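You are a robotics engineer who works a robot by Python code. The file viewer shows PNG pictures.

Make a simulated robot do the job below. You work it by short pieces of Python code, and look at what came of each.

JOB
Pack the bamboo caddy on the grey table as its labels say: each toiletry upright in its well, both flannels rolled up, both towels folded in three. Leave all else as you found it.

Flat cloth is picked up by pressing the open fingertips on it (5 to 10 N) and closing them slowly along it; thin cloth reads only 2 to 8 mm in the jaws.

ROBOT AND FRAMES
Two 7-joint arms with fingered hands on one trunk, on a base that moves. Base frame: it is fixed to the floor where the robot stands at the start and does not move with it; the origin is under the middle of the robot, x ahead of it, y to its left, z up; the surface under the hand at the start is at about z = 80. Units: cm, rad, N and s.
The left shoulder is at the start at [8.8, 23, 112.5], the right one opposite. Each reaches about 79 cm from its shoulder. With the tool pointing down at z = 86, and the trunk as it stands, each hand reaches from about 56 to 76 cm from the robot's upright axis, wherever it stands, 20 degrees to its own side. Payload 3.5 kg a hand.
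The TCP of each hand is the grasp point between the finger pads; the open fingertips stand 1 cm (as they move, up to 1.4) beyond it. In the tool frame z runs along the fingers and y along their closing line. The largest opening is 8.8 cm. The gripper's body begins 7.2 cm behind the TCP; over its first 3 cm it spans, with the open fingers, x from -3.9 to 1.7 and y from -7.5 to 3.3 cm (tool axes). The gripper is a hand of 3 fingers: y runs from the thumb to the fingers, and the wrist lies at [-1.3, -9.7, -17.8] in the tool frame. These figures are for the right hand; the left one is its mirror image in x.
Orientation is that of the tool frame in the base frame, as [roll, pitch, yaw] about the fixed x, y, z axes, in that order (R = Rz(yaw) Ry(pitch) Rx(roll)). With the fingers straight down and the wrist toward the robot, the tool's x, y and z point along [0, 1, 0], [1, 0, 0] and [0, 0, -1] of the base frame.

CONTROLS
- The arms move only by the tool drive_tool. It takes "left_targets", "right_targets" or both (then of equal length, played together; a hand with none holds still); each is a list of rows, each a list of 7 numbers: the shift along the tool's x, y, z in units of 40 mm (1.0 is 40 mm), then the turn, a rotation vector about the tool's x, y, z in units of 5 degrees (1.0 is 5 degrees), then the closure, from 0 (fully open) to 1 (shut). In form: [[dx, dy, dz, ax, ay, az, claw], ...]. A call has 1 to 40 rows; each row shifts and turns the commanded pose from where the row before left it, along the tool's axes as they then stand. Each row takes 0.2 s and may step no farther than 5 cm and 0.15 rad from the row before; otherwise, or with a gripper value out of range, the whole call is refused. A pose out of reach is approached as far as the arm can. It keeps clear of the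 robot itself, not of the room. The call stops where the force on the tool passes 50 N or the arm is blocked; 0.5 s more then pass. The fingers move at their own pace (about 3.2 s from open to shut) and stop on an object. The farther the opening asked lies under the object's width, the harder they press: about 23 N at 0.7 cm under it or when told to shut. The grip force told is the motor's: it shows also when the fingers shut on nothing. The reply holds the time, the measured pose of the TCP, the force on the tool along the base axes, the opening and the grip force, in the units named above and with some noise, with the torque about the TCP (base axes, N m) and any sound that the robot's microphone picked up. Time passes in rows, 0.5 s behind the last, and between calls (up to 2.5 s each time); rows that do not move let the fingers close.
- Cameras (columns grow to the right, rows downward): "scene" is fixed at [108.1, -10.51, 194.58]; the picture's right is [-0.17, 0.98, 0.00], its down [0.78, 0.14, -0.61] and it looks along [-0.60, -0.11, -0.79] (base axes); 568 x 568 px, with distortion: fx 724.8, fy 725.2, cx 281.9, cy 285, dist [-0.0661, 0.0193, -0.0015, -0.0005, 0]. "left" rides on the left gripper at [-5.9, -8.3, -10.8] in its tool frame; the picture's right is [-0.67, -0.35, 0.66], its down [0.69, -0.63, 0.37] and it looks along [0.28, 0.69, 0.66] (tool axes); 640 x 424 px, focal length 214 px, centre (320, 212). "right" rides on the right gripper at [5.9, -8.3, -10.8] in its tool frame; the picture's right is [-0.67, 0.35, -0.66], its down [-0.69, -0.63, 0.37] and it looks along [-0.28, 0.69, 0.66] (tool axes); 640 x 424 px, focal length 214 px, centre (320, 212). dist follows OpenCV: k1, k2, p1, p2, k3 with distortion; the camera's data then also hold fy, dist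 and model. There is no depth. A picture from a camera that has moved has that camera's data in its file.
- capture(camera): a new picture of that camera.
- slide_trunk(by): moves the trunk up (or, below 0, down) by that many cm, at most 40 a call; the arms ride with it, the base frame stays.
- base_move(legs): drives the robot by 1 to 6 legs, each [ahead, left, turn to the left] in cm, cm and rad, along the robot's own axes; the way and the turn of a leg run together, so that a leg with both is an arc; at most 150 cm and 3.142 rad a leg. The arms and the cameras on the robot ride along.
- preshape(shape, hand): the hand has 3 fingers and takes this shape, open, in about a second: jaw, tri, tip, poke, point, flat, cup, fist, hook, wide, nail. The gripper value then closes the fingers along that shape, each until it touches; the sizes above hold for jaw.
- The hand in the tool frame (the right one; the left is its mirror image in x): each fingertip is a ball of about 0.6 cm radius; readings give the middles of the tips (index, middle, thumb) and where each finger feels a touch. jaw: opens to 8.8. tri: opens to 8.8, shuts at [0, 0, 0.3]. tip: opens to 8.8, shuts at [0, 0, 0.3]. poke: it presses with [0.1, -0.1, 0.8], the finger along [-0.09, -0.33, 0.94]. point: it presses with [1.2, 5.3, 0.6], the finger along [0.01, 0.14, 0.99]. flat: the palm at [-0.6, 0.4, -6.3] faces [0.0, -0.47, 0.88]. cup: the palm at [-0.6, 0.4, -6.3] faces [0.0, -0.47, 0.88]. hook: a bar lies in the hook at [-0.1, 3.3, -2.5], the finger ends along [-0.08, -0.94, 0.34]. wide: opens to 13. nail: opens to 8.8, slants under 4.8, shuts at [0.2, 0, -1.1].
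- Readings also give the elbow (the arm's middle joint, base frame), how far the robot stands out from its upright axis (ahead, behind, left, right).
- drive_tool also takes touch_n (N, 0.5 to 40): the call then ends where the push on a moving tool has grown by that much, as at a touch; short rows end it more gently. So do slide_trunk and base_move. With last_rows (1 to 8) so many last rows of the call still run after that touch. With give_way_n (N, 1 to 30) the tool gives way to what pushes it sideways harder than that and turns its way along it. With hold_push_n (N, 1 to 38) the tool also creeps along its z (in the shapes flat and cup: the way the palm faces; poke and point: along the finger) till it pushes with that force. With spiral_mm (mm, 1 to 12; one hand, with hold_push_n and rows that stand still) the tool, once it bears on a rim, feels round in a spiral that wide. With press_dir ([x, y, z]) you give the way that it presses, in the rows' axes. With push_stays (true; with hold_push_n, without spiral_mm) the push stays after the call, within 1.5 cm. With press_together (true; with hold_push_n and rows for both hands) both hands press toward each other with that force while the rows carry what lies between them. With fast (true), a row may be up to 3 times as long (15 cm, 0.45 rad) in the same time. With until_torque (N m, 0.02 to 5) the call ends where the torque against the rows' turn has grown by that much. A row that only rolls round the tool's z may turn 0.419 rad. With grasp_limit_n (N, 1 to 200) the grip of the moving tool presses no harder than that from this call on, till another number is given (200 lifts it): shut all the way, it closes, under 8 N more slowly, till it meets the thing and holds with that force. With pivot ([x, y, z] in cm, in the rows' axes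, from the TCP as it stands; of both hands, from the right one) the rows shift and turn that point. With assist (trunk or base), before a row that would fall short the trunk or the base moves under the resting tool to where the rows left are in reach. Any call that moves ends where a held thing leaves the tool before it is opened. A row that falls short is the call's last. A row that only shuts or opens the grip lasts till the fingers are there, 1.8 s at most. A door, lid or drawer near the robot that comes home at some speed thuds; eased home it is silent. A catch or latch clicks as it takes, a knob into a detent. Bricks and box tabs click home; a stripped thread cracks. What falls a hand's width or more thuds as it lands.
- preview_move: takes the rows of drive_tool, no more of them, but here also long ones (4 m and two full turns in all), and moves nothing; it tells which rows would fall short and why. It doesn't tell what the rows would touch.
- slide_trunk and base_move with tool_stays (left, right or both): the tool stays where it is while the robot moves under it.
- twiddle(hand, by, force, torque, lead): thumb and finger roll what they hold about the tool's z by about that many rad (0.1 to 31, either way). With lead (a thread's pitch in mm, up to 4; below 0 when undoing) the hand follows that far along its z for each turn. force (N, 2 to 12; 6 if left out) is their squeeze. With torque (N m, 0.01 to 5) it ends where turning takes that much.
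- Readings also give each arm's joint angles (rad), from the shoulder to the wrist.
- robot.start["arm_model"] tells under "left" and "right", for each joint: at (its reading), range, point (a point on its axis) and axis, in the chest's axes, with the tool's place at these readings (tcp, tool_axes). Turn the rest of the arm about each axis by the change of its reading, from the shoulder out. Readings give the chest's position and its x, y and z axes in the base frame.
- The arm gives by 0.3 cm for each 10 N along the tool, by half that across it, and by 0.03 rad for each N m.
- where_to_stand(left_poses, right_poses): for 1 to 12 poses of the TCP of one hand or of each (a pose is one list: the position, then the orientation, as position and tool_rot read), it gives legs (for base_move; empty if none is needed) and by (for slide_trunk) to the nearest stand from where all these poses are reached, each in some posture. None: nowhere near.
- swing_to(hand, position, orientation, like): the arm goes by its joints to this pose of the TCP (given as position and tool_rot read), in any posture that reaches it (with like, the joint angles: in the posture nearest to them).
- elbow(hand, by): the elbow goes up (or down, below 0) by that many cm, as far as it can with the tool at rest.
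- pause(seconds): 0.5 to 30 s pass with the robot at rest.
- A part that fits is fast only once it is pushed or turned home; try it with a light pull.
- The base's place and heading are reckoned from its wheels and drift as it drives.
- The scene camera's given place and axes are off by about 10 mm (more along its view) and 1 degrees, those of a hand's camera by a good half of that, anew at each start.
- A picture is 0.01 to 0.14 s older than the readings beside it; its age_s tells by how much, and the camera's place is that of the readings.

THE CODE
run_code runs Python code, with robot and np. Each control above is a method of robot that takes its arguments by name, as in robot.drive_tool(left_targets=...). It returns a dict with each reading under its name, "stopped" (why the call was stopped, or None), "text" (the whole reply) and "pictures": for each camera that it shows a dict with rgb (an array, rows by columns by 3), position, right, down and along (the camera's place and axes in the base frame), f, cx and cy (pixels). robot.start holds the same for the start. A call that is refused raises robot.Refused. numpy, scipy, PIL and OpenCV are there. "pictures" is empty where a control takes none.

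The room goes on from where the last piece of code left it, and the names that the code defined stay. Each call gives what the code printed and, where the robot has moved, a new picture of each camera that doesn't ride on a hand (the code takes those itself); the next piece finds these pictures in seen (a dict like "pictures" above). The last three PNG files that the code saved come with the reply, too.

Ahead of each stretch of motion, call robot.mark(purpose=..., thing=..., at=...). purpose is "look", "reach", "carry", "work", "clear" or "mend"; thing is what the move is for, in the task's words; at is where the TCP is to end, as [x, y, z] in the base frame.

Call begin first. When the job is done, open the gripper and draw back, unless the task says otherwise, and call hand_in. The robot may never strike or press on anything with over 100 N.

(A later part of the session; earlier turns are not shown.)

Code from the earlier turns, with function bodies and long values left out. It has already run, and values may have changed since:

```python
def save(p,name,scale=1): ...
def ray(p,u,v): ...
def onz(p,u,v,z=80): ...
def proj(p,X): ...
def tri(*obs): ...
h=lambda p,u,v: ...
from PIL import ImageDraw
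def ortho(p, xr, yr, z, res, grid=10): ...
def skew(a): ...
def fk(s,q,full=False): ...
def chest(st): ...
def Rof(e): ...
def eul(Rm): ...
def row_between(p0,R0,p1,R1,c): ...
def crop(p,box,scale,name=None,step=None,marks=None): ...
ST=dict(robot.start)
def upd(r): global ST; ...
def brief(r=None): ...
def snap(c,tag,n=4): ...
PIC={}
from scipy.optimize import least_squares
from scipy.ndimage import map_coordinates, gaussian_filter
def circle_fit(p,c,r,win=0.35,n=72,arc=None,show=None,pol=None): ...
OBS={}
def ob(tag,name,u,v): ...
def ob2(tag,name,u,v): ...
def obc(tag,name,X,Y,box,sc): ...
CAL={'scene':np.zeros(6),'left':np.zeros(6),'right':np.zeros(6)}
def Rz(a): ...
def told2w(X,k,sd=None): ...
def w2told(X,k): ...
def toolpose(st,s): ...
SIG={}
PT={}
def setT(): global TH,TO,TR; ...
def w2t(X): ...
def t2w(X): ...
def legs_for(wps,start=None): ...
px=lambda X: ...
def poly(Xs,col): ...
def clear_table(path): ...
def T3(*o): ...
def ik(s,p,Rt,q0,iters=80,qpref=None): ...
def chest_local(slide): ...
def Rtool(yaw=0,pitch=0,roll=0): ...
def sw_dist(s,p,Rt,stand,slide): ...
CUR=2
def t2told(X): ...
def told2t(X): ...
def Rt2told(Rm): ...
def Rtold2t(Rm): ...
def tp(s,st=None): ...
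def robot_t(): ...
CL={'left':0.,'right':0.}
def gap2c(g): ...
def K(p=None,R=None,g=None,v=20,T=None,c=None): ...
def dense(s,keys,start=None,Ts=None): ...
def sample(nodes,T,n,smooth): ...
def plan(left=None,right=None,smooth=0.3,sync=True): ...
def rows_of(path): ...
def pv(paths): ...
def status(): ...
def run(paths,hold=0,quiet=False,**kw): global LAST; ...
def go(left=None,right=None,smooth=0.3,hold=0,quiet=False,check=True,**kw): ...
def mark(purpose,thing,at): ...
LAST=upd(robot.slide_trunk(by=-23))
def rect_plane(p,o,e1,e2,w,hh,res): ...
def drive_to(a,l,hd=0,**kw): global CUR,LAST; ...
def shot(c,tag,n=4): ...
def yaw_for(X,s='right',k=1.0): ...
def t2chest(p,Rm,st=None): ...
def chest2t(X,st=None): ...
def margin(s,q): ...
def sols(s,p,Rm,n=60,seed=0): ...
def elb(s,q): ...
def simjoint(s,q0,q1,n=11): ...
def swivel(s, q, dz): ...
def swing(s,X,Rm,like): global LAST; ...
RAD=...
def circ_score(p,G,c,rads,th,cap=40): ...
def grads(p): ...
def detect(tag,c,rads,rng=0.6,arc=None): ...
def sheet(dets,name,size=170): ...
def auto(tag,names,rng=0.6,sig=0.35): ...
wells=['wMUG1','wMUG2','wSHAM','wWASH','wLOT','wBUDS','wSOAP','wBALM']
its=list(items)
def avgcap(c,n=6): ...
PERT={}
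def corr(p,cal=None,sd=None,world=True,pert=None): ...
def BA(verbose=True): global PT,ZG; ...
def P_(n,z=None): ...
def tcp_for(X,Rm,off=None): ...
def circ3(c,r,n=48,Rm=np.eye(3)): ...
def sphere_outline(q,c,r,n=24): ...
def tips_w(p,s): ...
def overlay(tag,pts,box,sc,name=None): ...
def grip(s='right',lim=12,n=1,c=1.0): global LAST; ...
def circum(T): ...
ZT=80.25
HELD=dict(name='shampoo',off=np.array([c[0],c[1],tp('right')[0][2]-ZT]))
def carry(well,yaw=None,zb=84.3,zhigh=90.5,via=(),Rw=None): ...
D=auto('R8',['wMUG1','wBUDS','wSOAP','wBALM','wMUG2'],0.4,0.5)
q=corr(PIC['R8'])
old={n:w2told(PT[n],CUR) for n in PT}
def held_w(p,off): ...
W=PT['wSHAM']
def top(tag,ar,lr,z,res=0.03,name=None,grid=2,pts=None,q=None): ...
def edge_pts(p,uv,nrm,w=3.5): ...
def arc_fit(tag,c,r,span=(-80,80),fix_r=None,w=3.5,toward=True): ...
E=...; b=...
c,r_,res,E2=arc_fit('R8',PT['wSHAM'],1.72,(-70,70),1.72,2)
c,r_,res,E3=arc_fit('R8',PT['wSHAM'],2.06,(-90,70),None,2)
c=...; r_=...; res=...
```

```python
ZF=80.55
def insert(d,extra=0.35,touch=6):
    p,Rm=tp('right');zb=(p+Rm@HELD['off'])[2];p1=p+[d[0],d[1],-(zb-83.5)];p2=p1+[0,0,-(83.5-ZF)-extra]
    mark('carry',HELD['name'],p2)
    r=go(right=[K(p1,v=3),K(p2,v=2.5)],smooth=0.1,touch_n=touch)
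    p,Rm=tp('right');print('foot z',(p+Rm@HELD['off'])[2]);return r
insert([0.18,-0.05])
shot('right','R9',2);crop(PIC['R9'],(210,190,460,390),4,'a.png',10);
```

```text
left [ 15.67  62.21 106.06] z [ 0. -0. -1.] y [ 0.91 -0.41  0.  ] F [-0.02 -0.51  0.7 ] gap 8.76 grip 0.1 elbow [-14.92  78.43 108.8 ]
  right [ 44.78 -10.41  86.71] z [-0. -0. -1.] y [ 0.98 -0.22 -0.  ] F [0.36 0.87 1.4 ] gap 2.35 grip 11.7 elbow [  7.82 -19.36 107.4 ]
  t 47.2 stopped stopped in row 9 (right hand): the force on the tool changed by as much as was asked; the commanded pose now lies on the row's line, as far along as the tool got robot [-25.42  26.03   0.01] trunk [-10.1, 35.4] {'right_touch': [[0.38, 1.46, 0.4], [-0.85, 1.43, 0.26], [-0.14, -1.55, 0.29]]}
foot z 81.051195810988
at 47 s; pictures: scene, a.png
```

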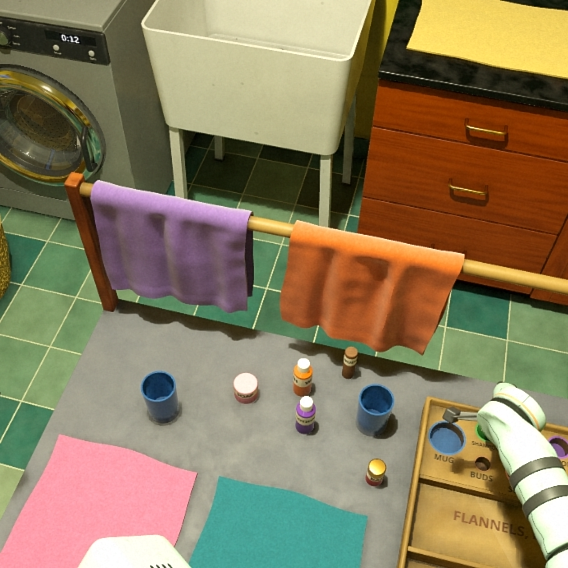

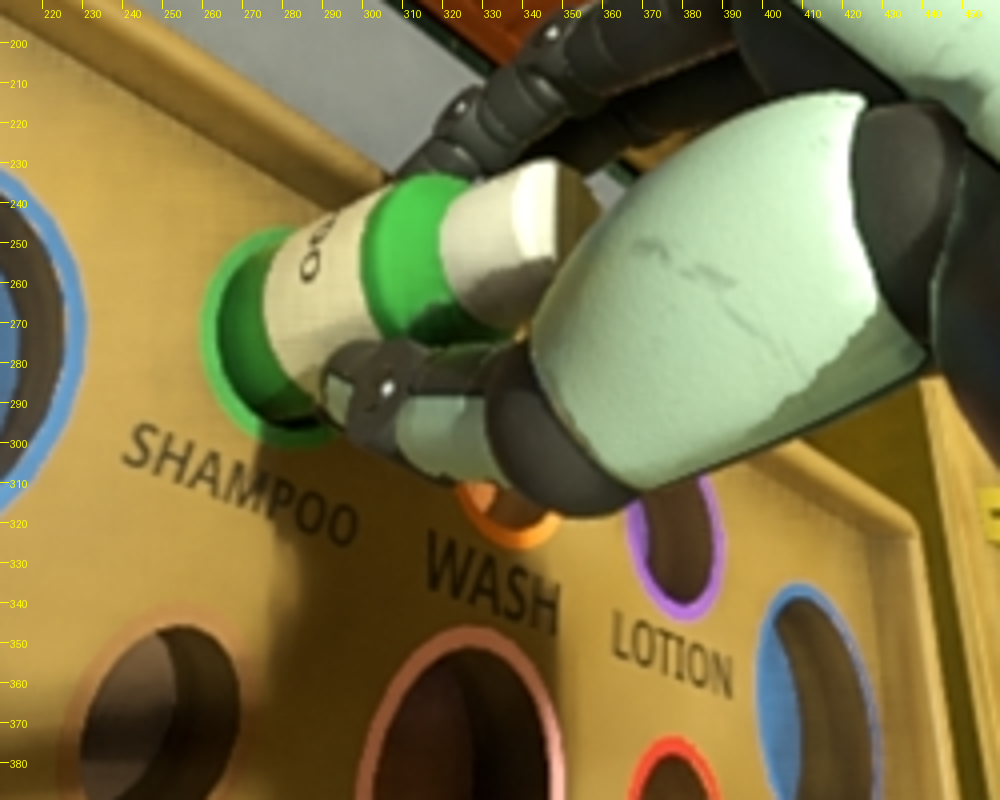

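```python
ZF=80.9
def release(g,s='right',thing=None):
    global LAST
    mark('clear',thing or HELD['name'],tp(s)[0]+[0,0,6])
    LAST=upd(robot.drive_tool(**{s+'_targets':[[0,0,0,0,0,0,gap2c(g)]]}));CL[s]=gap2c(g)
def fetch(n,z,g,yaw=None,zhigh=94,lim=12,Rg=None,g0=None):
    global HELD
    p,Rm=tp('right');X=P_(n,z);Rg=Rtool(yaw_for(X) if yaw is None else yaw) if Rg is None else Rg;T=tcp_for(X,Rg,[-0.17,0,0]);d=(T-p)[:2];d/=np.linalg.norm(d)
    mark('reach',n,T)
    go(right=[K(np.r_[p[:2],zhigh-2],Rm,v=14),K(np.r_[p[:2]+2*d,zhigh],Rm,g=g,v=18),K(np.r_[T[:2]-2*d,zhigh],Rg,v=23),K(np.r_[T[:2],zhigh-2],Rg,v=14),K(T+[0,0,2],Rg,v=12),K(T,Rg,v=6)],smooth=0.4,quiet=True)
    print('at',tp('right')[0],'aim',T,LAST['stopped']);assert not LAST['stopped']
    grip(lim=lim);print('touch',LAST.get('right_touch'),'gap',ST['right_finger_gap'],'tips',ST['right_fingertips'])
    p,Rm=tp('right');off=Rm.T@(P_(n,ZT)-p);print('offset by vision',off)
    tc=LAST.get('right_touch')
    if tc and len(tc)==3 and all(t is not None for t in tc):
        c,r_=circum(tc);print('by touch',c,r_);off[:2]=(off[:2]+c)/2
    HELD=dict(name=n,off=off);assert ST['right_finger_gap']>1.2
release(4.4)
fetch('soap',83.4,6.0)
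carry('wSOAP',zb=84.2,zhigh=91)
shot('right','R10');save(PIC['R10'],'a.png',2)
```

```text
at [42.47 31.24 83.57] aim [42.36 31.21 83.4 ] None
touch [[0.38, 1.81, 0.41], [-0.88, 1.73, 0.4], [0.14, -2.2, 0.29]] gap 3.28 tips [[0.52, 2.16, 0.28], [-1.03, 2.07, 0.46], [0.02, -2.67, 0.2]]
offset by vision [-0.12 -0.14  3.27]
by touch [-0.13 -0.17] 2.0456058845570912
  left [ 15.67  62.18 106.08] z [ 0. -0. -1.] y [ 0.91 -0.41  0.  ] F [ 0.2  -0.58 -0.2 ] gap 8.76 grip 0.0 elbow [-14.92  78.43 108.9 ]
  right [ 38.66 -16.64  87.48] z [ 0.  0. -1.] y [ 0.94 -0.34  0.  ] F [-0.23  0.77  0.5 ] gap 3.19 grip 12.2 elbow [  1.49 -23.36 108.9 ]
  t 60.3 stopped None robot [-25.42  26.03   0.01] trunk [-10.1, 35.4] {'right_touch': [[0.46, 1.74, 0.36], [-0.85, 1.72, 0.43], [0.17, -2.17, 0.28]]}
[[0.6, 2.06, 0.29], [-0.99, 1.96, 0.4], [0.07, -2.56, 0.33]] [1.857, 1.599, -1.571, 1.632, 1.616, -1.159, 1.274]
at 60 s; pictures: scene, a.png
```

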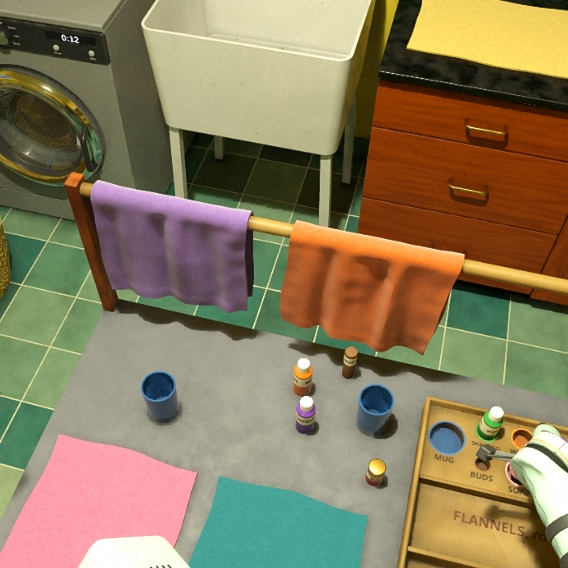

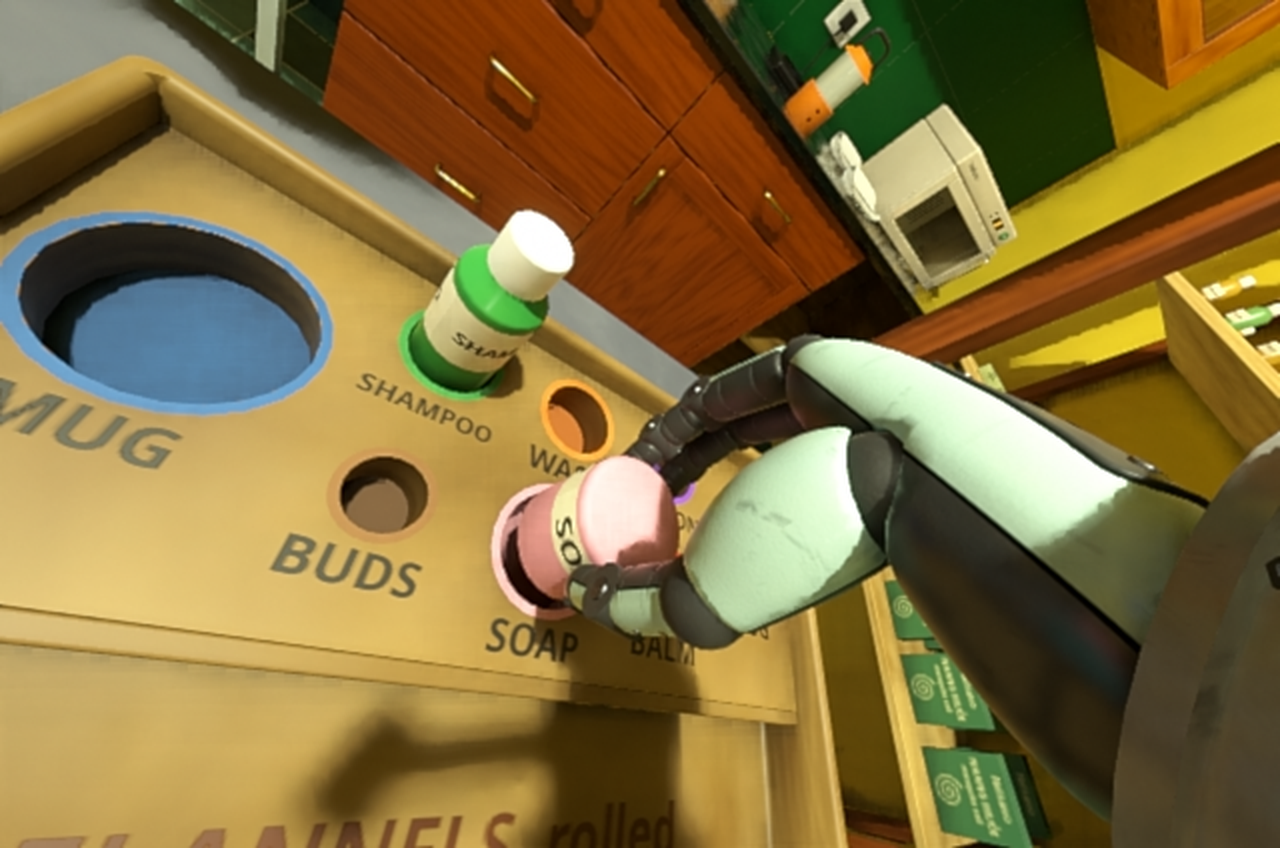

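```python
def align(tag,well,r,span=(-75,75),wspan=(-70,70),box=(225,220,345,325)):
    b=held_w(PIC[tag],HELD['off']);c,r_,res,E=arc_fit(tag,b,r,span,r,3);c2,r2,res2,_=arc_fit(tag,b,r,span,None,3)
    w,rw,resw,E2=arc_fit(tag,PT[well],RAD[well][0],wspan,RAD[well][0],2)
    print('foot',w2t(c),'res %.3f'%res,'| free r',w2t(c2),'%.2f'%r2,'| model',w2t(b));print('well',w2t(w),'res %.3f'%resw,'model',P_(well))
    d=(w2t(w)-w2t(c))[:2];print('shift by picture',d,'by model',(P_(well)-w2t(b))[:2])
    crop(PIC[tag],box,9,'a.png',10,np.vstack([E,E2]));return d
d=align('R10','wSOAP',2.04)
```

```text
foot [ 38.53 -16.55  84.21] res 0.018 | free r [ 38.57 -16.62  84.21] 2.11 | model [ 38.49 -16.7   84.21]
well [ 38.26 -16.64  82.83] res 0.026 model [ 38.4  -16.64  82.83]
shift by picture [-0.27 -0.08] by model [-0.09  0.06]
at 60 s; pictures: a.png
```

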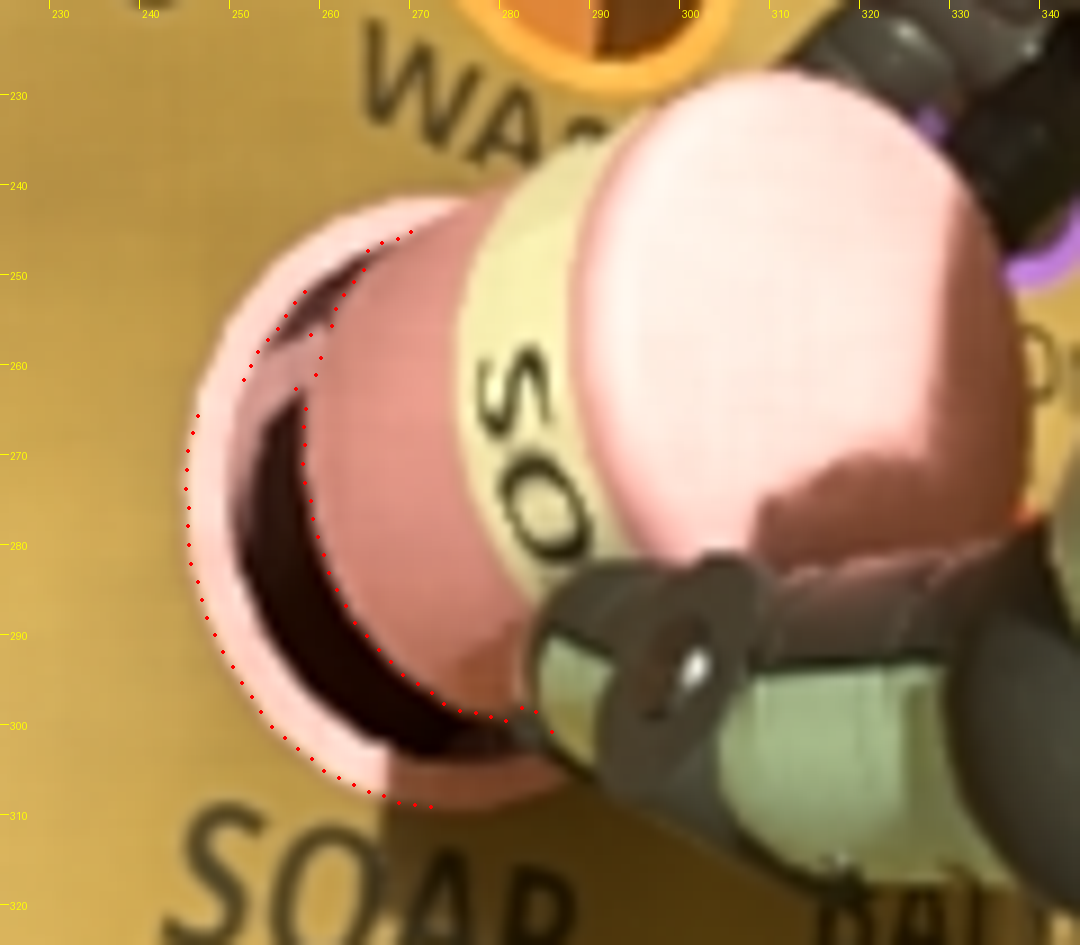

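```python
def align(tag,well,r,span=(-75,75),wspan=(-80,80),box=(225,220,345,325),k=-1):
    b=held_w(PIC[tag],HELD['off']);c,r_,res,E=arc_fit(tag,b,r,span,r,3);c2,r2,res2,_=arc_fit(tag,b,r,span,None,3)
    w,rw,resw,E2=arc_fit(tag,PT[well],RAD[well][k],wspan,RAD[well][k],2.2)
    print('foot',w2t(c),'res %.3f'%res,'| free r',w2t(c2),'%.2f'%r2,'| model',w2t(b));print('well',w2t(w),'res %.3f'%resw,'model',P_(well))
    d=(w2t(w)-w2t(c))[:2];print('shift by picture',d,'by model',(P_(well)-w2t(b))[:2])
    crop(PIC[tag],box,8,'a.png',10,np.vstack([E,E2]));return d
d=align('R10','wSOAP',2.07)
for w in('wBUDS','wWASH'):
    cc,uv,sc=detect('R10',PT[w].copy(),RAD[w],0.2);print(w,(cc-PT[w])@TR)
```

```text
foot [ 38.55 -16.58  84.21] res 0.009 | free r [ 38.56 -16.6   84.21] 2.09 | model [ 38.49 -16.7   84.21]
well [ 38.56 -16.79  82.83] res 0.009 model [ 38.4  -16.64  82.83]
shift by picture [ 0.02 -0.21] by model [-0.09  0.06]
wBUDS [ 0.13 -0.1   0.  ]
wWASH [ 0.26 -0.17  0.  ]
at 60 s; pictures: a.png
```

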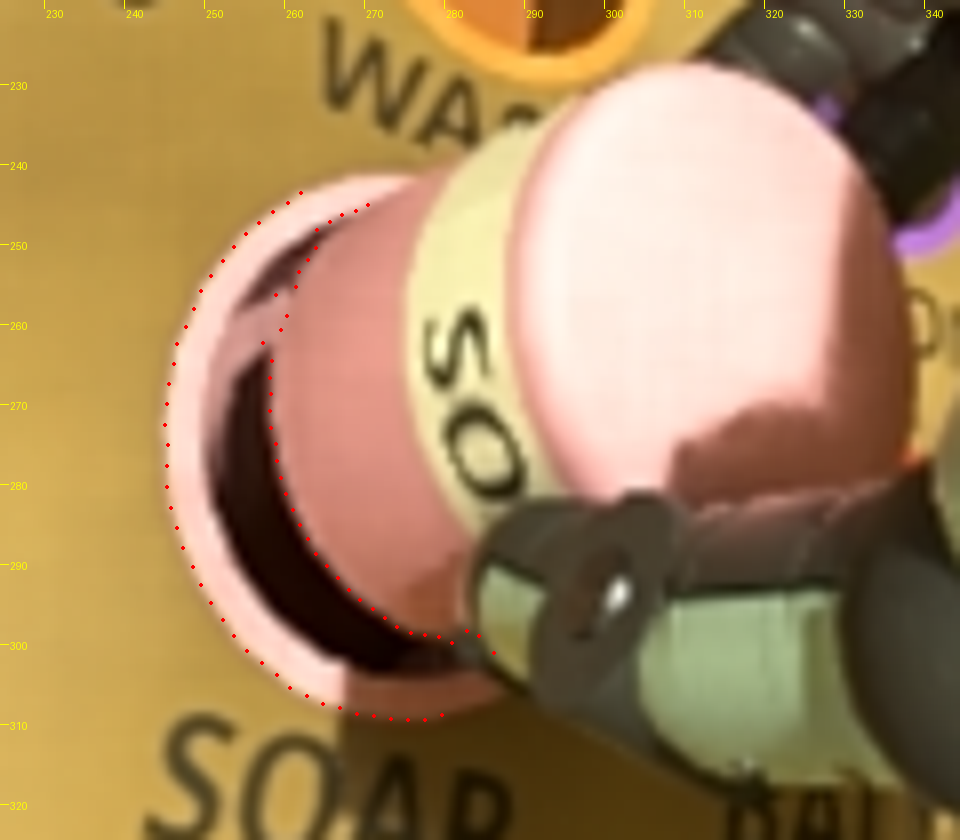

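```python
for w in('wBUDS','wWASH','wMUG1'):auto('R10',[w],0.3,0.5)
o=arc_fit('R10',PT['wSOAP'],2.56,(-80,80),2.56,2.2);OBS[('R10','wSOAP')]=tuple(proj(corr(PIC['R10']),o[0])[0]);SIG[('R10','wSOAP')]=0.5
ZF=81.0
insert([-0.04,-0.07],extra=0.3)
shot('right','R11',2);crop(PIC['R11'],(150,130,460,390),3.5,'a.png',10);
```

```text
left [ 15.6   62.24 106.08] z [ 0. -0. -1.] y [ 0.91 -0.41  0.01] F [-0.15 -0.94 -0.7 ] gap 8.76 grip 0.1 elbow [-14.92  78.43 108.9 ]
  right [ 38.67 -16.67  84.24] z [ 0.01 -0.   -1.  ] y [ 0.94 -0.34  0.01] F [-0.45  0.84  6.4 ] gap 3.22 grip 11.8 elbow [  1.9  -23.39 107.9 ]
  t 62.3 stopped None robot [-25.42  26.03   0.01] trunk [-10.1, 35.4] {'right_touch': [[0.43, 1.83, 0.34], [-0.82, 1.73, 0.36], [0.0, -2.18, 0.11]]}
foot z 80.96950315771628
at 62 s; pictures: scene, a.png
```

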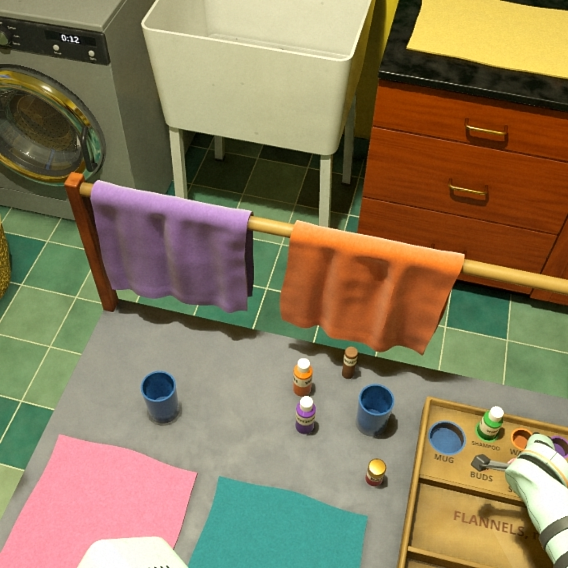

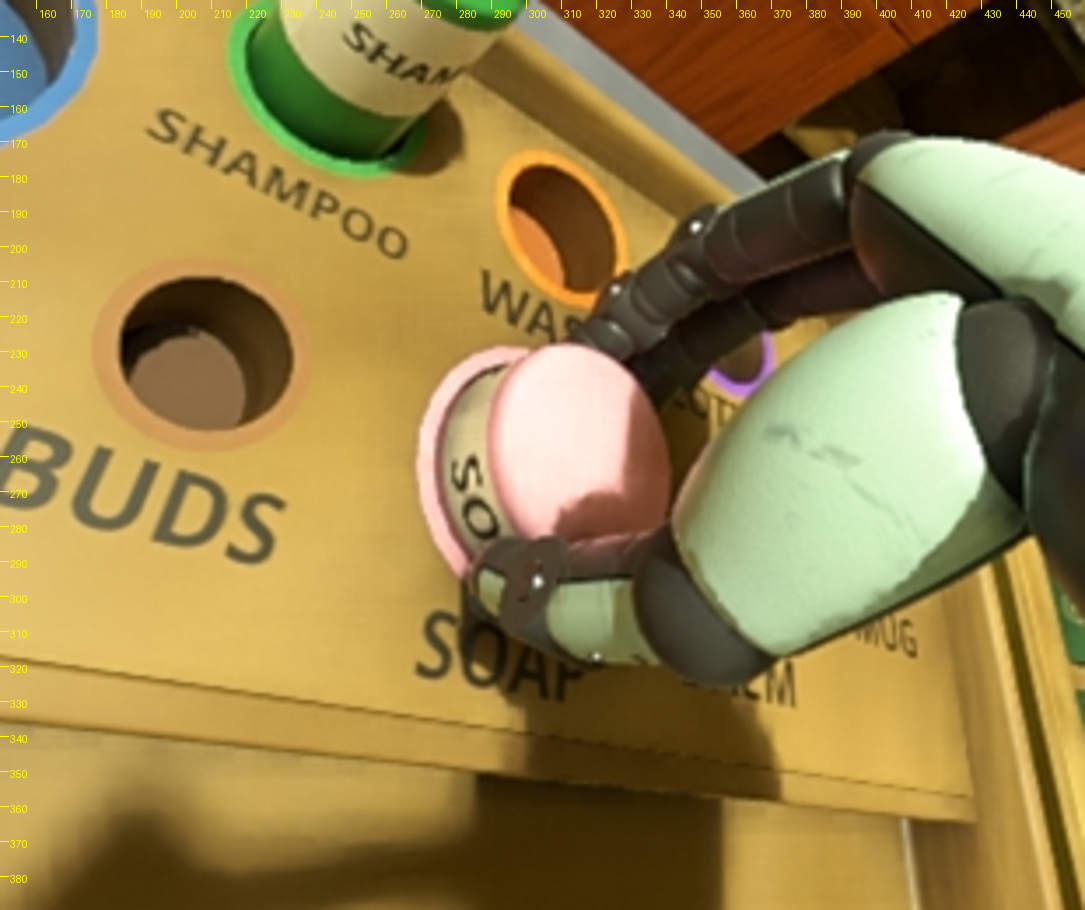

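```python
for w in('wBUDS','wWASH'):auto('R11',[w],0.35,0.5)
old={n:w2told(PT[n],CUR) for n in PT};BA(False);print(CAL['right'][:3],np.degrees(CAL['right'][3:]),{k:round(float(v),2) for k,v in ZG.items()},PERT['R11'])
for n in wells+its:print(n,w2t(PT[n]),'moved',Rtold2t(w2told(PT[n],CUR)-old[n]))
ZF=81.1
release(5.4)
fetch('balm',84.1,4.6,zhigh=93.5)
carry('wBALM',zb=84.3,zhigh=88.5)
shot('right','R12');save(PIC['R12'],'b.png',1.5)
d=align('R12','wBALM',1.37)
```

```text
[-0.21 -0.26  0.79] [-0.03  1.18 -0.1 ] {'flan': 80.43, 'deck': 82.93, 'rim': 84.38, 'bott': 88.97, 'mug': 88.56, 'post': 114.02} [-0.06  0.03 -0.01 -0.   -0.    0.  ]
wMUG1 [41.57 -4.11 82.91] moved [ 0.03 -0.03  0.1 ]
wMUG2 [ 41.64 -29.12  82.92] moved [ 0.06 -0.03  0.1 ]
wSHAM [ 44.5  -10.63  82.93] moved [ 0.04 -0.03  0.09]
wWASH [ 44.51 -16.61  82.93] moved [ 0.06 -0.03  0.1 ]
wLOT [ 44.52 -22.6   82.93] moved [ 0.05 -0.03  0.1 ]
wBUDS [ 38.41 -10.44  82.94] moved [ 0.03 -0.04  0.09]
wSOAP [ 38.41 -16.64  82.92] moved [ 0.05 -0.03  0.09]
wBALM [ 38.47 -22.84  82.93] moved [ 0.05 -0.03  0.09]
buds [51.06 14.54 87.79] moved [ 0.02 -0.02  0.07]
soap [42.43 31.07 83.93] moved [ 0.   -0.03  0.05]
balm [32.66  6.34 84.82] moved [ 0.03 -0.04  0.05]
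wash [45.92 21.79 88.97] moved [ 0.02 -0.02  0.05]
lotion [39.01 19.64 88.96] moved [ 0.01 -0.03  0.05]
shampoo [30.61 32.14 88.97] moved [-0.01 -0.03  0.05]
mug1 [42.63  8.65 88.57] moved [ 0.03 -0.03  0.05]
mug2 [35.64 43.96 88.55] moved [-0.01 -0.03  0.04]
at [32.68  6.63 83.68] aim [32.65  6.51 84.1 ] None
touch [[0.3, 1.22, 0.27], [-0.66, 1.25, 0.32], [-0.04, -1.56, 0.18]] gap 1.99 tips [[0.5, 1.34, 0.27], [-0.87, 1.65, 0.25], [0.04, -1.94, 0.32]]
offset by vision [-0.27 -0.01  3.44]
by touch [-0.22 -0.13] 1.4446995961795512
  left [ 15.67  62.21 106.09] z [ 0. -0. -1.] y [ 0.91 -0.41  0.  ] F [ 0.17 -0.99 -1.3 ] gap 8.76 grip 0.1 elbow [-15.01  78.47 109.  ]
  right [ 38.6  -22.77  87.69] z [-0.    0.01 -1.  ] y [ 0.9  -0.44 -0.  ] F [0.25 0.95 2.2 ] gap 1.93 grip 12.4 elbow [  0.64 -23.85 108.51]
  t 72.6 stopped None robot [-25.43  26.1    0.01] trunk [-10.1, 35.3] {'right_touch': [[0.29, 1.26, 0.29], [-0.74, 1.21, 0.26], [-0.21, -1.49, 0.21]]}
[[0.5, 1.34, 0.27], [-0.87, 1.65, 0.25], [-0.09, -1.85, 0.31]] [1.789, 1.627, -1.527, 1.491, 1.665, -1.148, 1.183]
foot [ 38.39 -23.06  84.25] res 0.013 | free r [ 38.42 -23.11  84.25] 1.42 | model [ 38.43 -22.94  84.25]
well [ 38.51 -22.98  82.93] res 0.007 model [ 38.47 -22.84  82.93]
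shift by picture [0.12 0.08] by model [0.04 0.1 ]
at 73 s; pictures: scene, b.png, a.png
```

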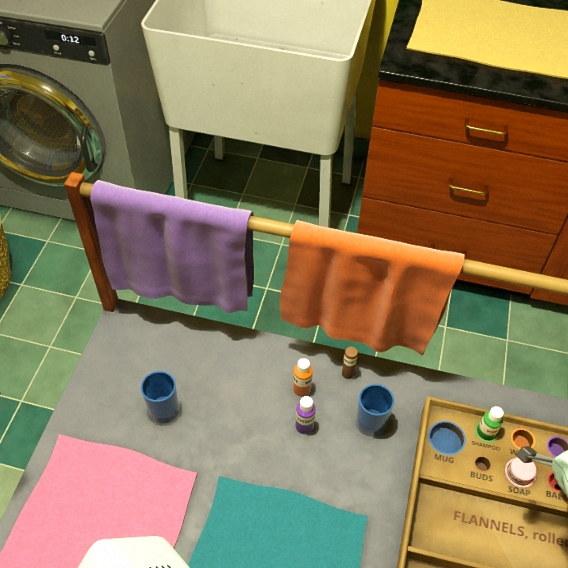

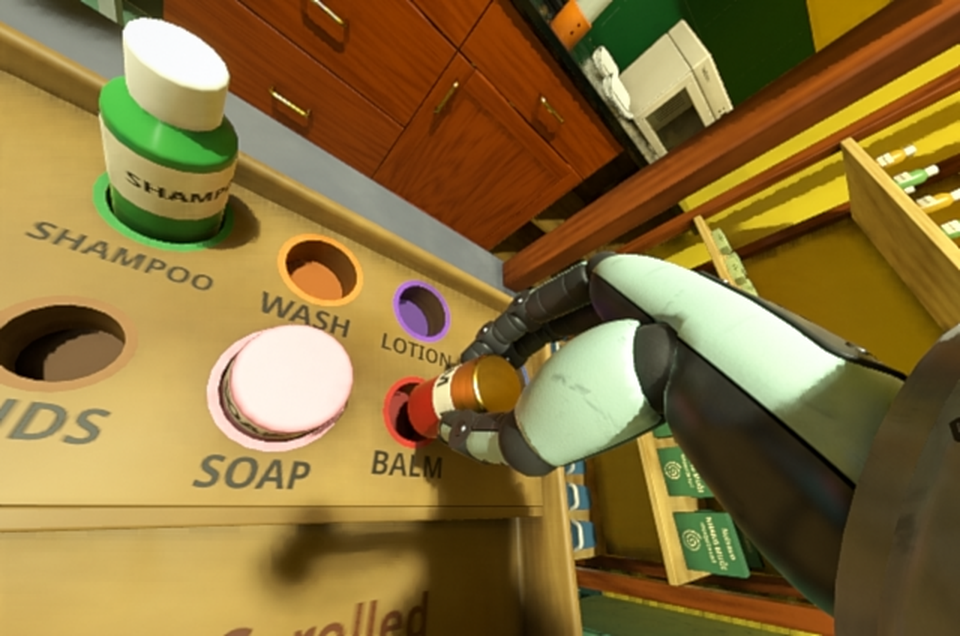

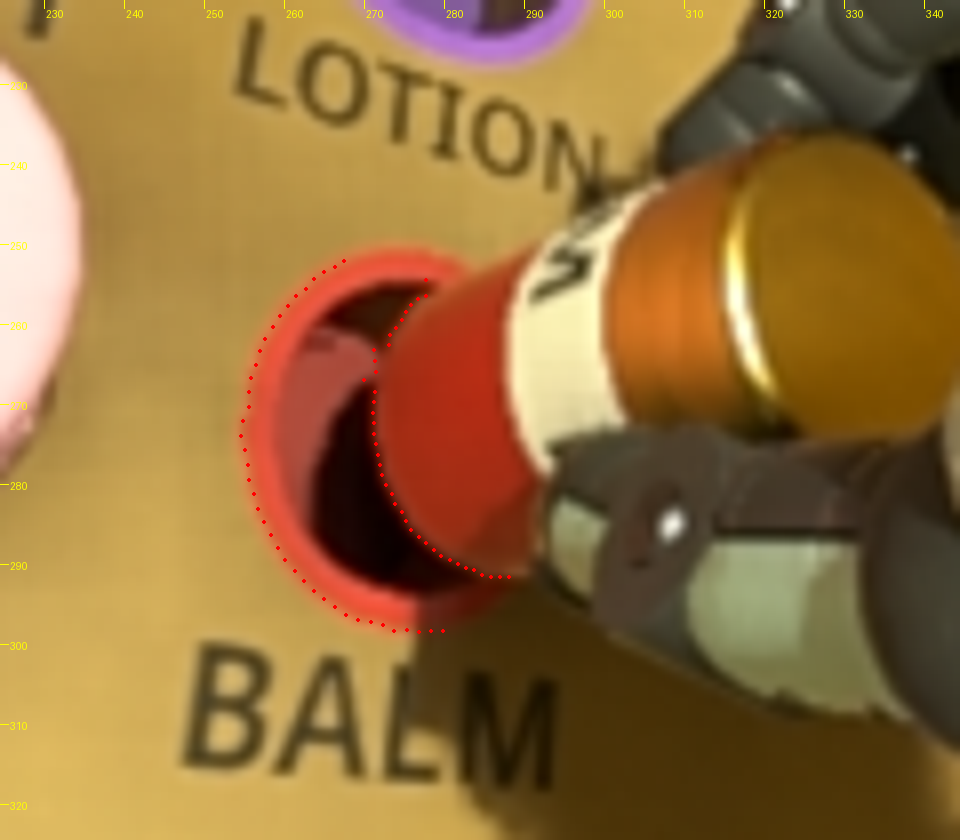

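```python
CMD={}
_run=run
def run(paths,hold=0,quiet=False,**kw):
    r=_run(paths,hold,quiet,**kw)
    for s in paths:
        p,Rm=tp(s);pe,Re,_=paths[s][-1]
        CMD[s]=(pe,Re) if(not r['stopped'] and 'hold_push_n' not in kw and np.linalg.norm(ST[s+'_force'])>3.5 and 0.12<np.linalg.norm(pe-p)<1.5) else None
    return r
_dense=dense
def dense(s,keys,start=None,Ts=None): return _dense(s,keys,start or CMD.get(s))
def seated():
    p,Rm=tp('right');return (p+Rm@HELD['off'])[2]<81.45
insert([0.11,0.07],extra=0.25)
if seated():
    release(4.0)
    fetch('lotion',85.9,4.8,zhigh=94.5)
    carry('wLOT',zb=84.4,zhigh=91.2)
    shot('right','R13');save(PIC['R13'],'b.png',1.5)
    d=align('R13','wLOT',1.57)
```

```text
left [ 15.65  62.23 106.09] z [ 0. -0. -1.] y [ 0.91 -0.41  0.  ] F [ 0.05 -0.9  -1.3 ] gap 8.76 grip 0.1 elbow [-15.01  78.47 109.  ]
  right [ 38.75 -22.63  84.42] z [ 0.    0.01 -1.  ] y [ 0.9  -0.44 -0.  ] F [0.15 0.33 3.8 ] gap 1.96 grip 11.8 elbow [  1.13 -23.77 107.5 ]
  t 74.5 stopped None robot [-25.43  26.1    0.01] trunk [-10.1, 35.3] {'right_touch': [[0.36, 1.12, 0.22], [-0.83, 1.24, 0.25], [-0.13, -1.51, 0.16]]}
foot z 80.9777050919817
at [39.09 19.9  85.78] aim [38.95 19.8  85.9 ] None
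touch [[0.42, 1.42, 0.47], [-0.64, 1.38, 0.31], [-0.13, -1.59, 0.15]] gap 2.44 tips [[0.66, 1.67, 0.37], [-0.92, 1.79, 0.33], [0.01, -2.01, 0.19]]
offset by vision [-0.2  -0.15  5.53]
by touch [-0.06 -0.05] 1.5434143034603363
  left [ 15.68  62.21 106.09] z [ 0. -0. -1.] y [ 0.91 -0.41  0.  ] F [ 0.63 -0.71 -1.  ] gap 8.76 grip 0.0 elbow [-14.91  78.49 108.9 ]
  right [ 44.89 -22.56  89.92] z [-0.  0. -1.] y [ 0.92 -0.39 -0.  ] F [-0.48  1.04 -0.5 ] gap 2.44 grip 11.6 elbow [  6.35 -20.46 107.6 ]
  t 86.9 stopped None robot [-25.43  26.1    0.01] trunk [-10.1, 35.3] {'right_touch': [[0.47, 1.4, 0.31], [-0.82, 1.39, 0.22], [0.04, -1.73, 0.23]]}
[[0.58, 1.69, 0.33], [-0.97, 1.7, 0.29], [0.01, -2.01, 0.19]] [1.822, 1.408, -1.475, 1.121, 1.782, -1.185, 0.948]
foot [ 44.72 -22.77  84.39] res 0.015 | free r [ 44.84 -22.87  84.39] 1.71 | model [ 44.75 -22.62  84.39]
well [ 44.61 -22.7   82.93] res 0.010 model [ 44.52 -22.6   82.93]
shift by picture [-0.11  0.07] by model [-0.23  0.02]
at 87 s; pictures: scene, b.png, a.png
```

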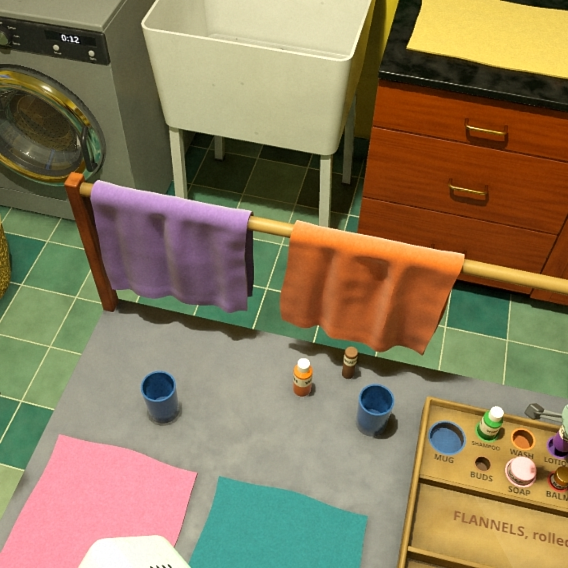

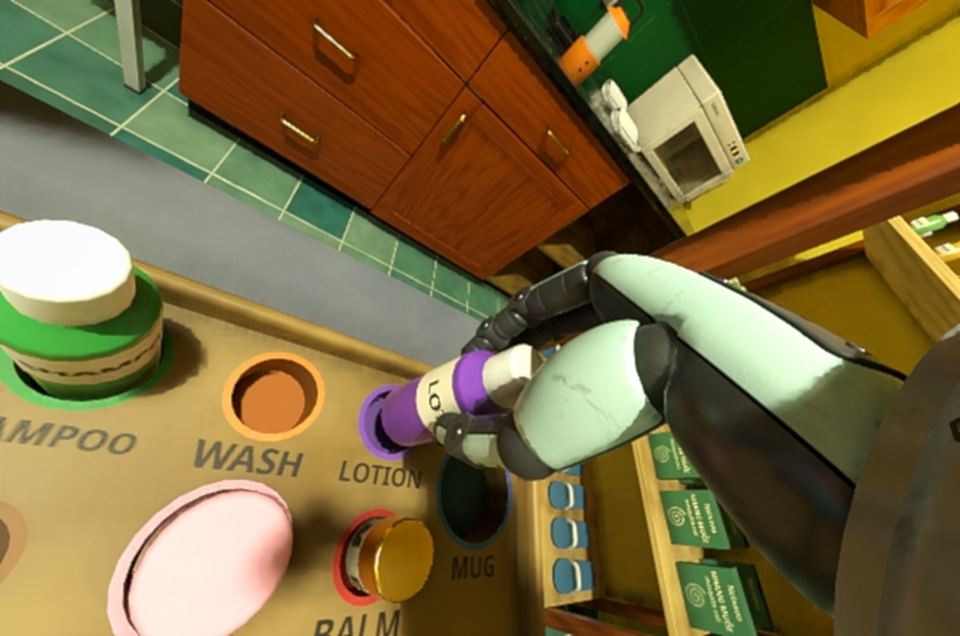

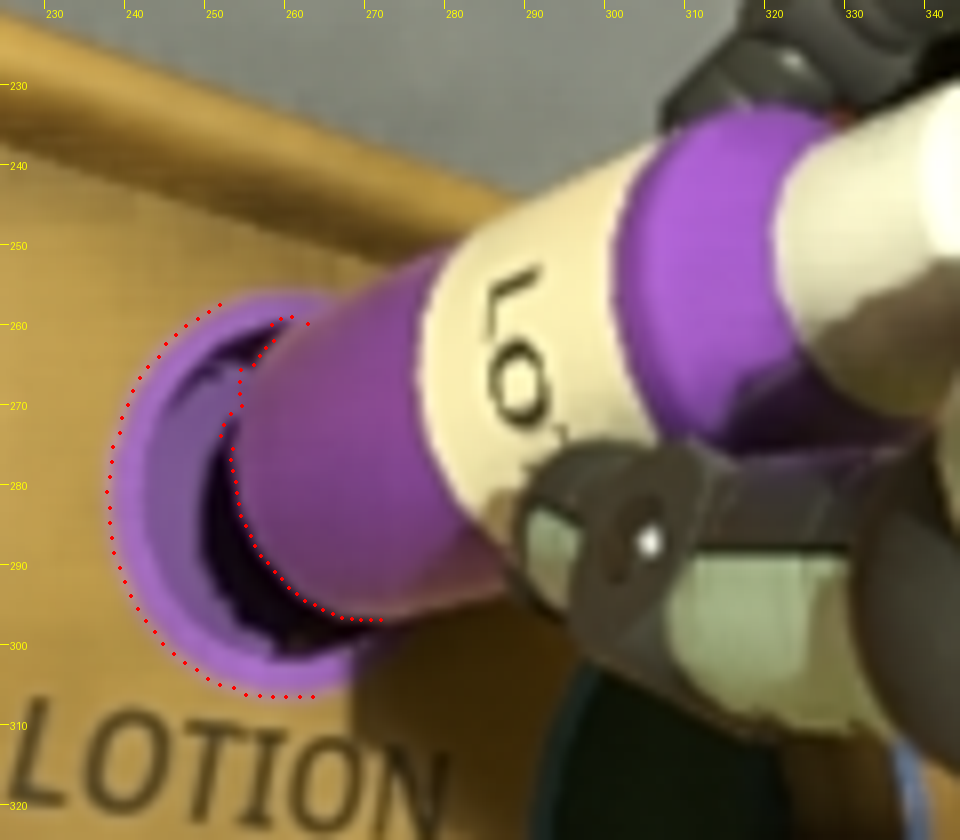

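```python
insert([-0.14,0.06],extra=0.2)
if seated():
    release(4.4)
    fetch('wash',85.9,4.7,zhigh=94)
    carry('wWASH',yaw=-12,zb=84.4,zhigh=91.2)
    shot('right','R14');save(PIC['R14'],'b.png',1.5)
    d=align('R14','wWASH',1.57)
```

```text
left [ 15.66  62.22 106.09] z [ 0. -0. -1.] y [ 0.91 -0.41  0.  ] F [ 0.53 -0.72 -0.9 ] gap 8.76 grip 0.0 elbow [-14.91  78.49 108.9 ]
  right [ 44.73 -22.43  86.53] z [-0.  0. -1.] y [ 0.92 -0.39 -0.  ] F [ 0.51 -0.02  1.7 ] gap 2.46 grip 12.0 elbow [  6.21 -20.79 106.4 ]
  t 88.8 stopped None robot [-25.43  26.1    0.01] trunk [-10.1, 35.3] {'right_touch': [[0.38, 1.41, 0.33], [-0.84, 1.35, 0.3], [0.0, -1.68, 0.19]]}
foot z 80.99890710161591
at [45.92 21.98 85.86] aim [45.87 21.95 85.9 ] None
touch [[0.5, 1.45, 0.31], [-0.85, 1.42, 0.36], [0.03, -1.59, 0.26]] gap 2.55 tips [[0.7, 1.76, 0.32], [-0.93, 1.75, 0.29], [-0.05, -1.98, 0.25]]
offset by vision [-0.16 -0.06  5.61]
by touch [-0.14 -0.01] 1.5924924379008618
  left [ 15.67  62.22 106.08] z [ 0. -0. -1.] y [ 0.91 -0.41  0.  ] F [-0.26 -0.86 -0.3 ] gap 8.76 grip 0.0 elbow [-15.01  78.47 109.  ]
  right [ 44.61 -16.53  89.9 ] z [ 0.  0. -1.] y [ 0.98 -0.21  0.  ] F [0.05 0.31 0.7 ] gap 2.44 grip 12.3 elbow [  6.08 -20.61 108.  ]
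  t 101.2 stopped None robot [-25.43  26.1    0.01] trunk [-10.1, 35.3] {'right_touch': [[0.5, 1.4, 0.28], [-0.75, 1.41, 0.33], [0.1, -1.6, 0.18]]}
[[0.7, 1.76, 0.32], [-0.97, 1.66, 0.26], [0.16, -2.01, 0.19]] [1.834, 1.417, -1.47, 1.278, 1.789, -1.143, 0.89]
foot [ 44.52 -16.59  84.29] res 0.015 | free r [ 44.57 -16.63  84.29] 1.62 | model [ 44.56 -16.64  84.29]
well [ 44.6  -16.69  82.93] res 0.003 model [ 44.51 -16.61  82.93]
shift by picture [ 0.08 -0.11] by model [-0.06  0.03]
at 101 s; pictures: scene, b.png, a.png
```

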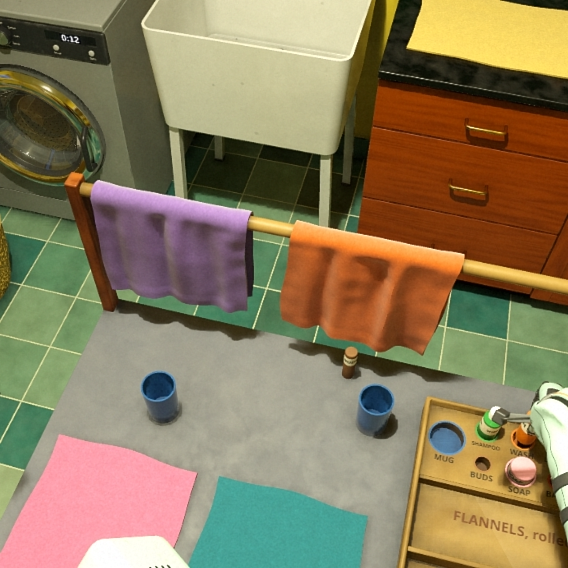

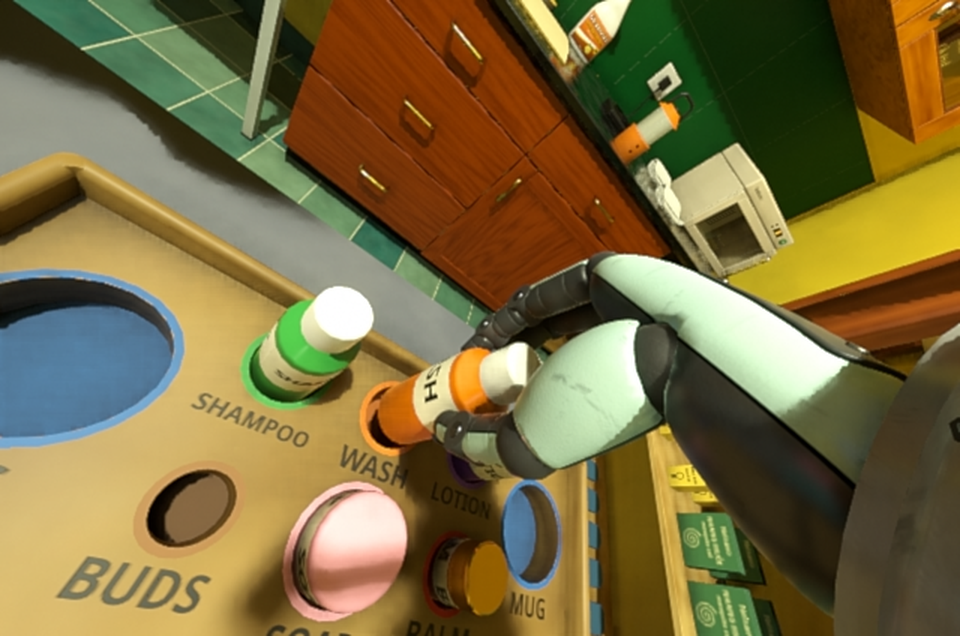

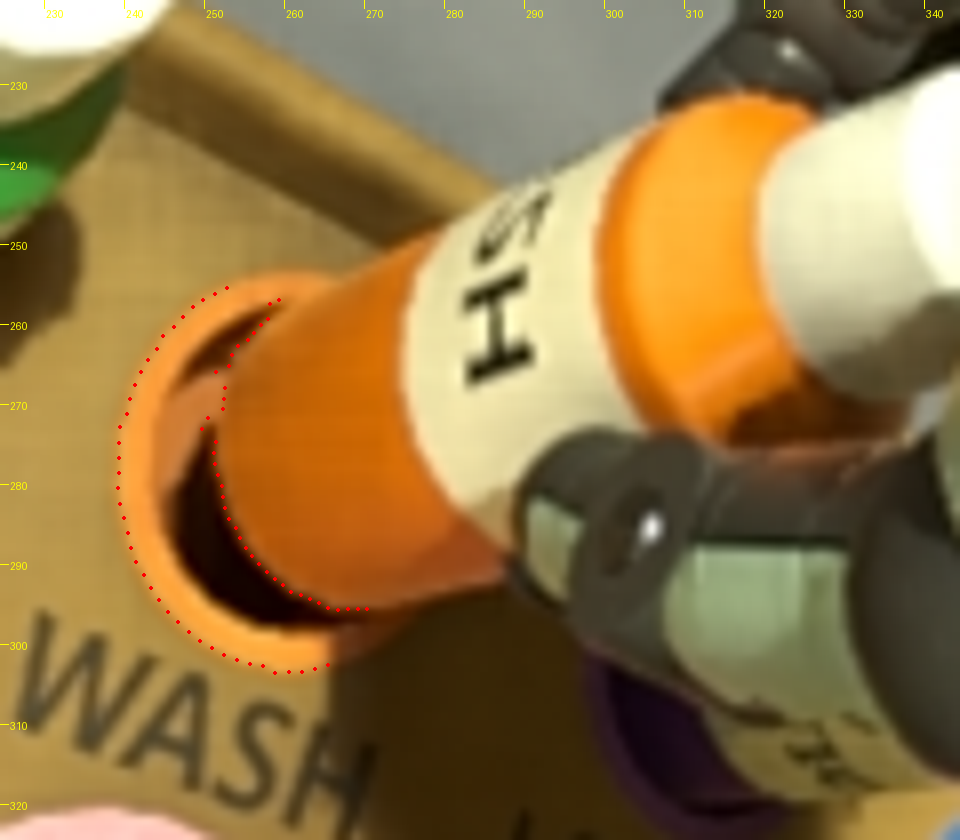

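```python
insert([0.03,-0.06],extra=0.2)
if seated():
    release(4.4)
    fetch('mug1',87.0,7.6,zhigh=94,lim=14)
    carry('wMUG2',yaw=-24,zb=84.6,zhigh=91.5)
    shot('right','R15');save(PIC['R15'],'b.png',1.5)
    d=align('R15','wMUG2',2.55,box=(205,210,345,335))
```

```text
left [ 15.62  62.25 106.1 ] z [ 0. -0. -1.] y [ 0.91 -0.41  0.01] F [-0.1  -0.62 -0.2 ] gap 8.76 grip 0.0 elbow [-15.01  78.47 109.  ]
  right [ 44.6  -16.57  86.64] z [ 0.  0. -1.] y [ 0.98 -0.21  0.  ] F [-0.25  0.26  3.2 ] gap 2.44 grip 11.9 elbow [  6.21 -20.79 106.8 ]
  t 103.2 stopped None robot [-25.43  26.1    0.01] trunk [-10.1, 35.3] {'right_touch': [[0.51, 1.45, 0.25], [-0.63, 1.42, 0.3], [-0.03, -1.7, 0.29]]}
foot z 81.02862206229702
at [42.67  8.97 86.99] aim [42.61  8.82 87.  ] None
touch [[0.52, 2.59, 0.25], [-0.9, 2.48, 0.34], [-0.04, -2.9, 0.26]] gap 4.93 tips [[0.44, 2.91, 0.27], [-0.89, 2.88, 0.29], [0.09, -3.34, 0.3]]
offset by vision [-0.18 -0.02  6.7 ]
by touch [ 0.02 -0.13] 2.76836503913213
  left [ 15.68  62.18 106.09] z [ 0. -0. -1.] y [ 0.91 -0.41  0.  ] F [-0.51 -1.2   1.1 ] gap 8.76 grip 0.0 elbow [-14.91  78.49 108.9 ]
  right [ 41.84 -29.13  91.15] z [ 0.  0. -1.] y [ 0.92 -0.4   0.  ] F [-1.53  0.05  0.6 ] gap 4.82 grip 13.4 elbow [  3.55 -22.45 107.7 ]
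  t 115.8 stopped None robot [-25.43  26.1    0.01] trunk [-10.1, 35.3] {'right_touch': [[0.44, 2.46, 0.34], [-0.76, 2.49, 0.28], [-0.12, -2.96, 0.18]]}
[[0.44, 2.91, 0.27], [-0.83, 2.94, 0.41], [0.01, -3.31, 0.29]] [1.775, 1.52, -1.431, 1.075, 1.861, -1.169, 0.77]
foot [ 41.64 -29.14  84.45] res 0.021 | free r [ 41.75 -29.27  84.45] 2.71 | model [ 41.76 -29.16  84.45]
well [ 41.69 -29.22  82.92] res 0.009 model [ 41.64 -29.12  82.92]
shift by picture [ 0.06 -0.09] by model [-0.12  0.04]
at 116 s; pictures: scene, b.png, a.png
```

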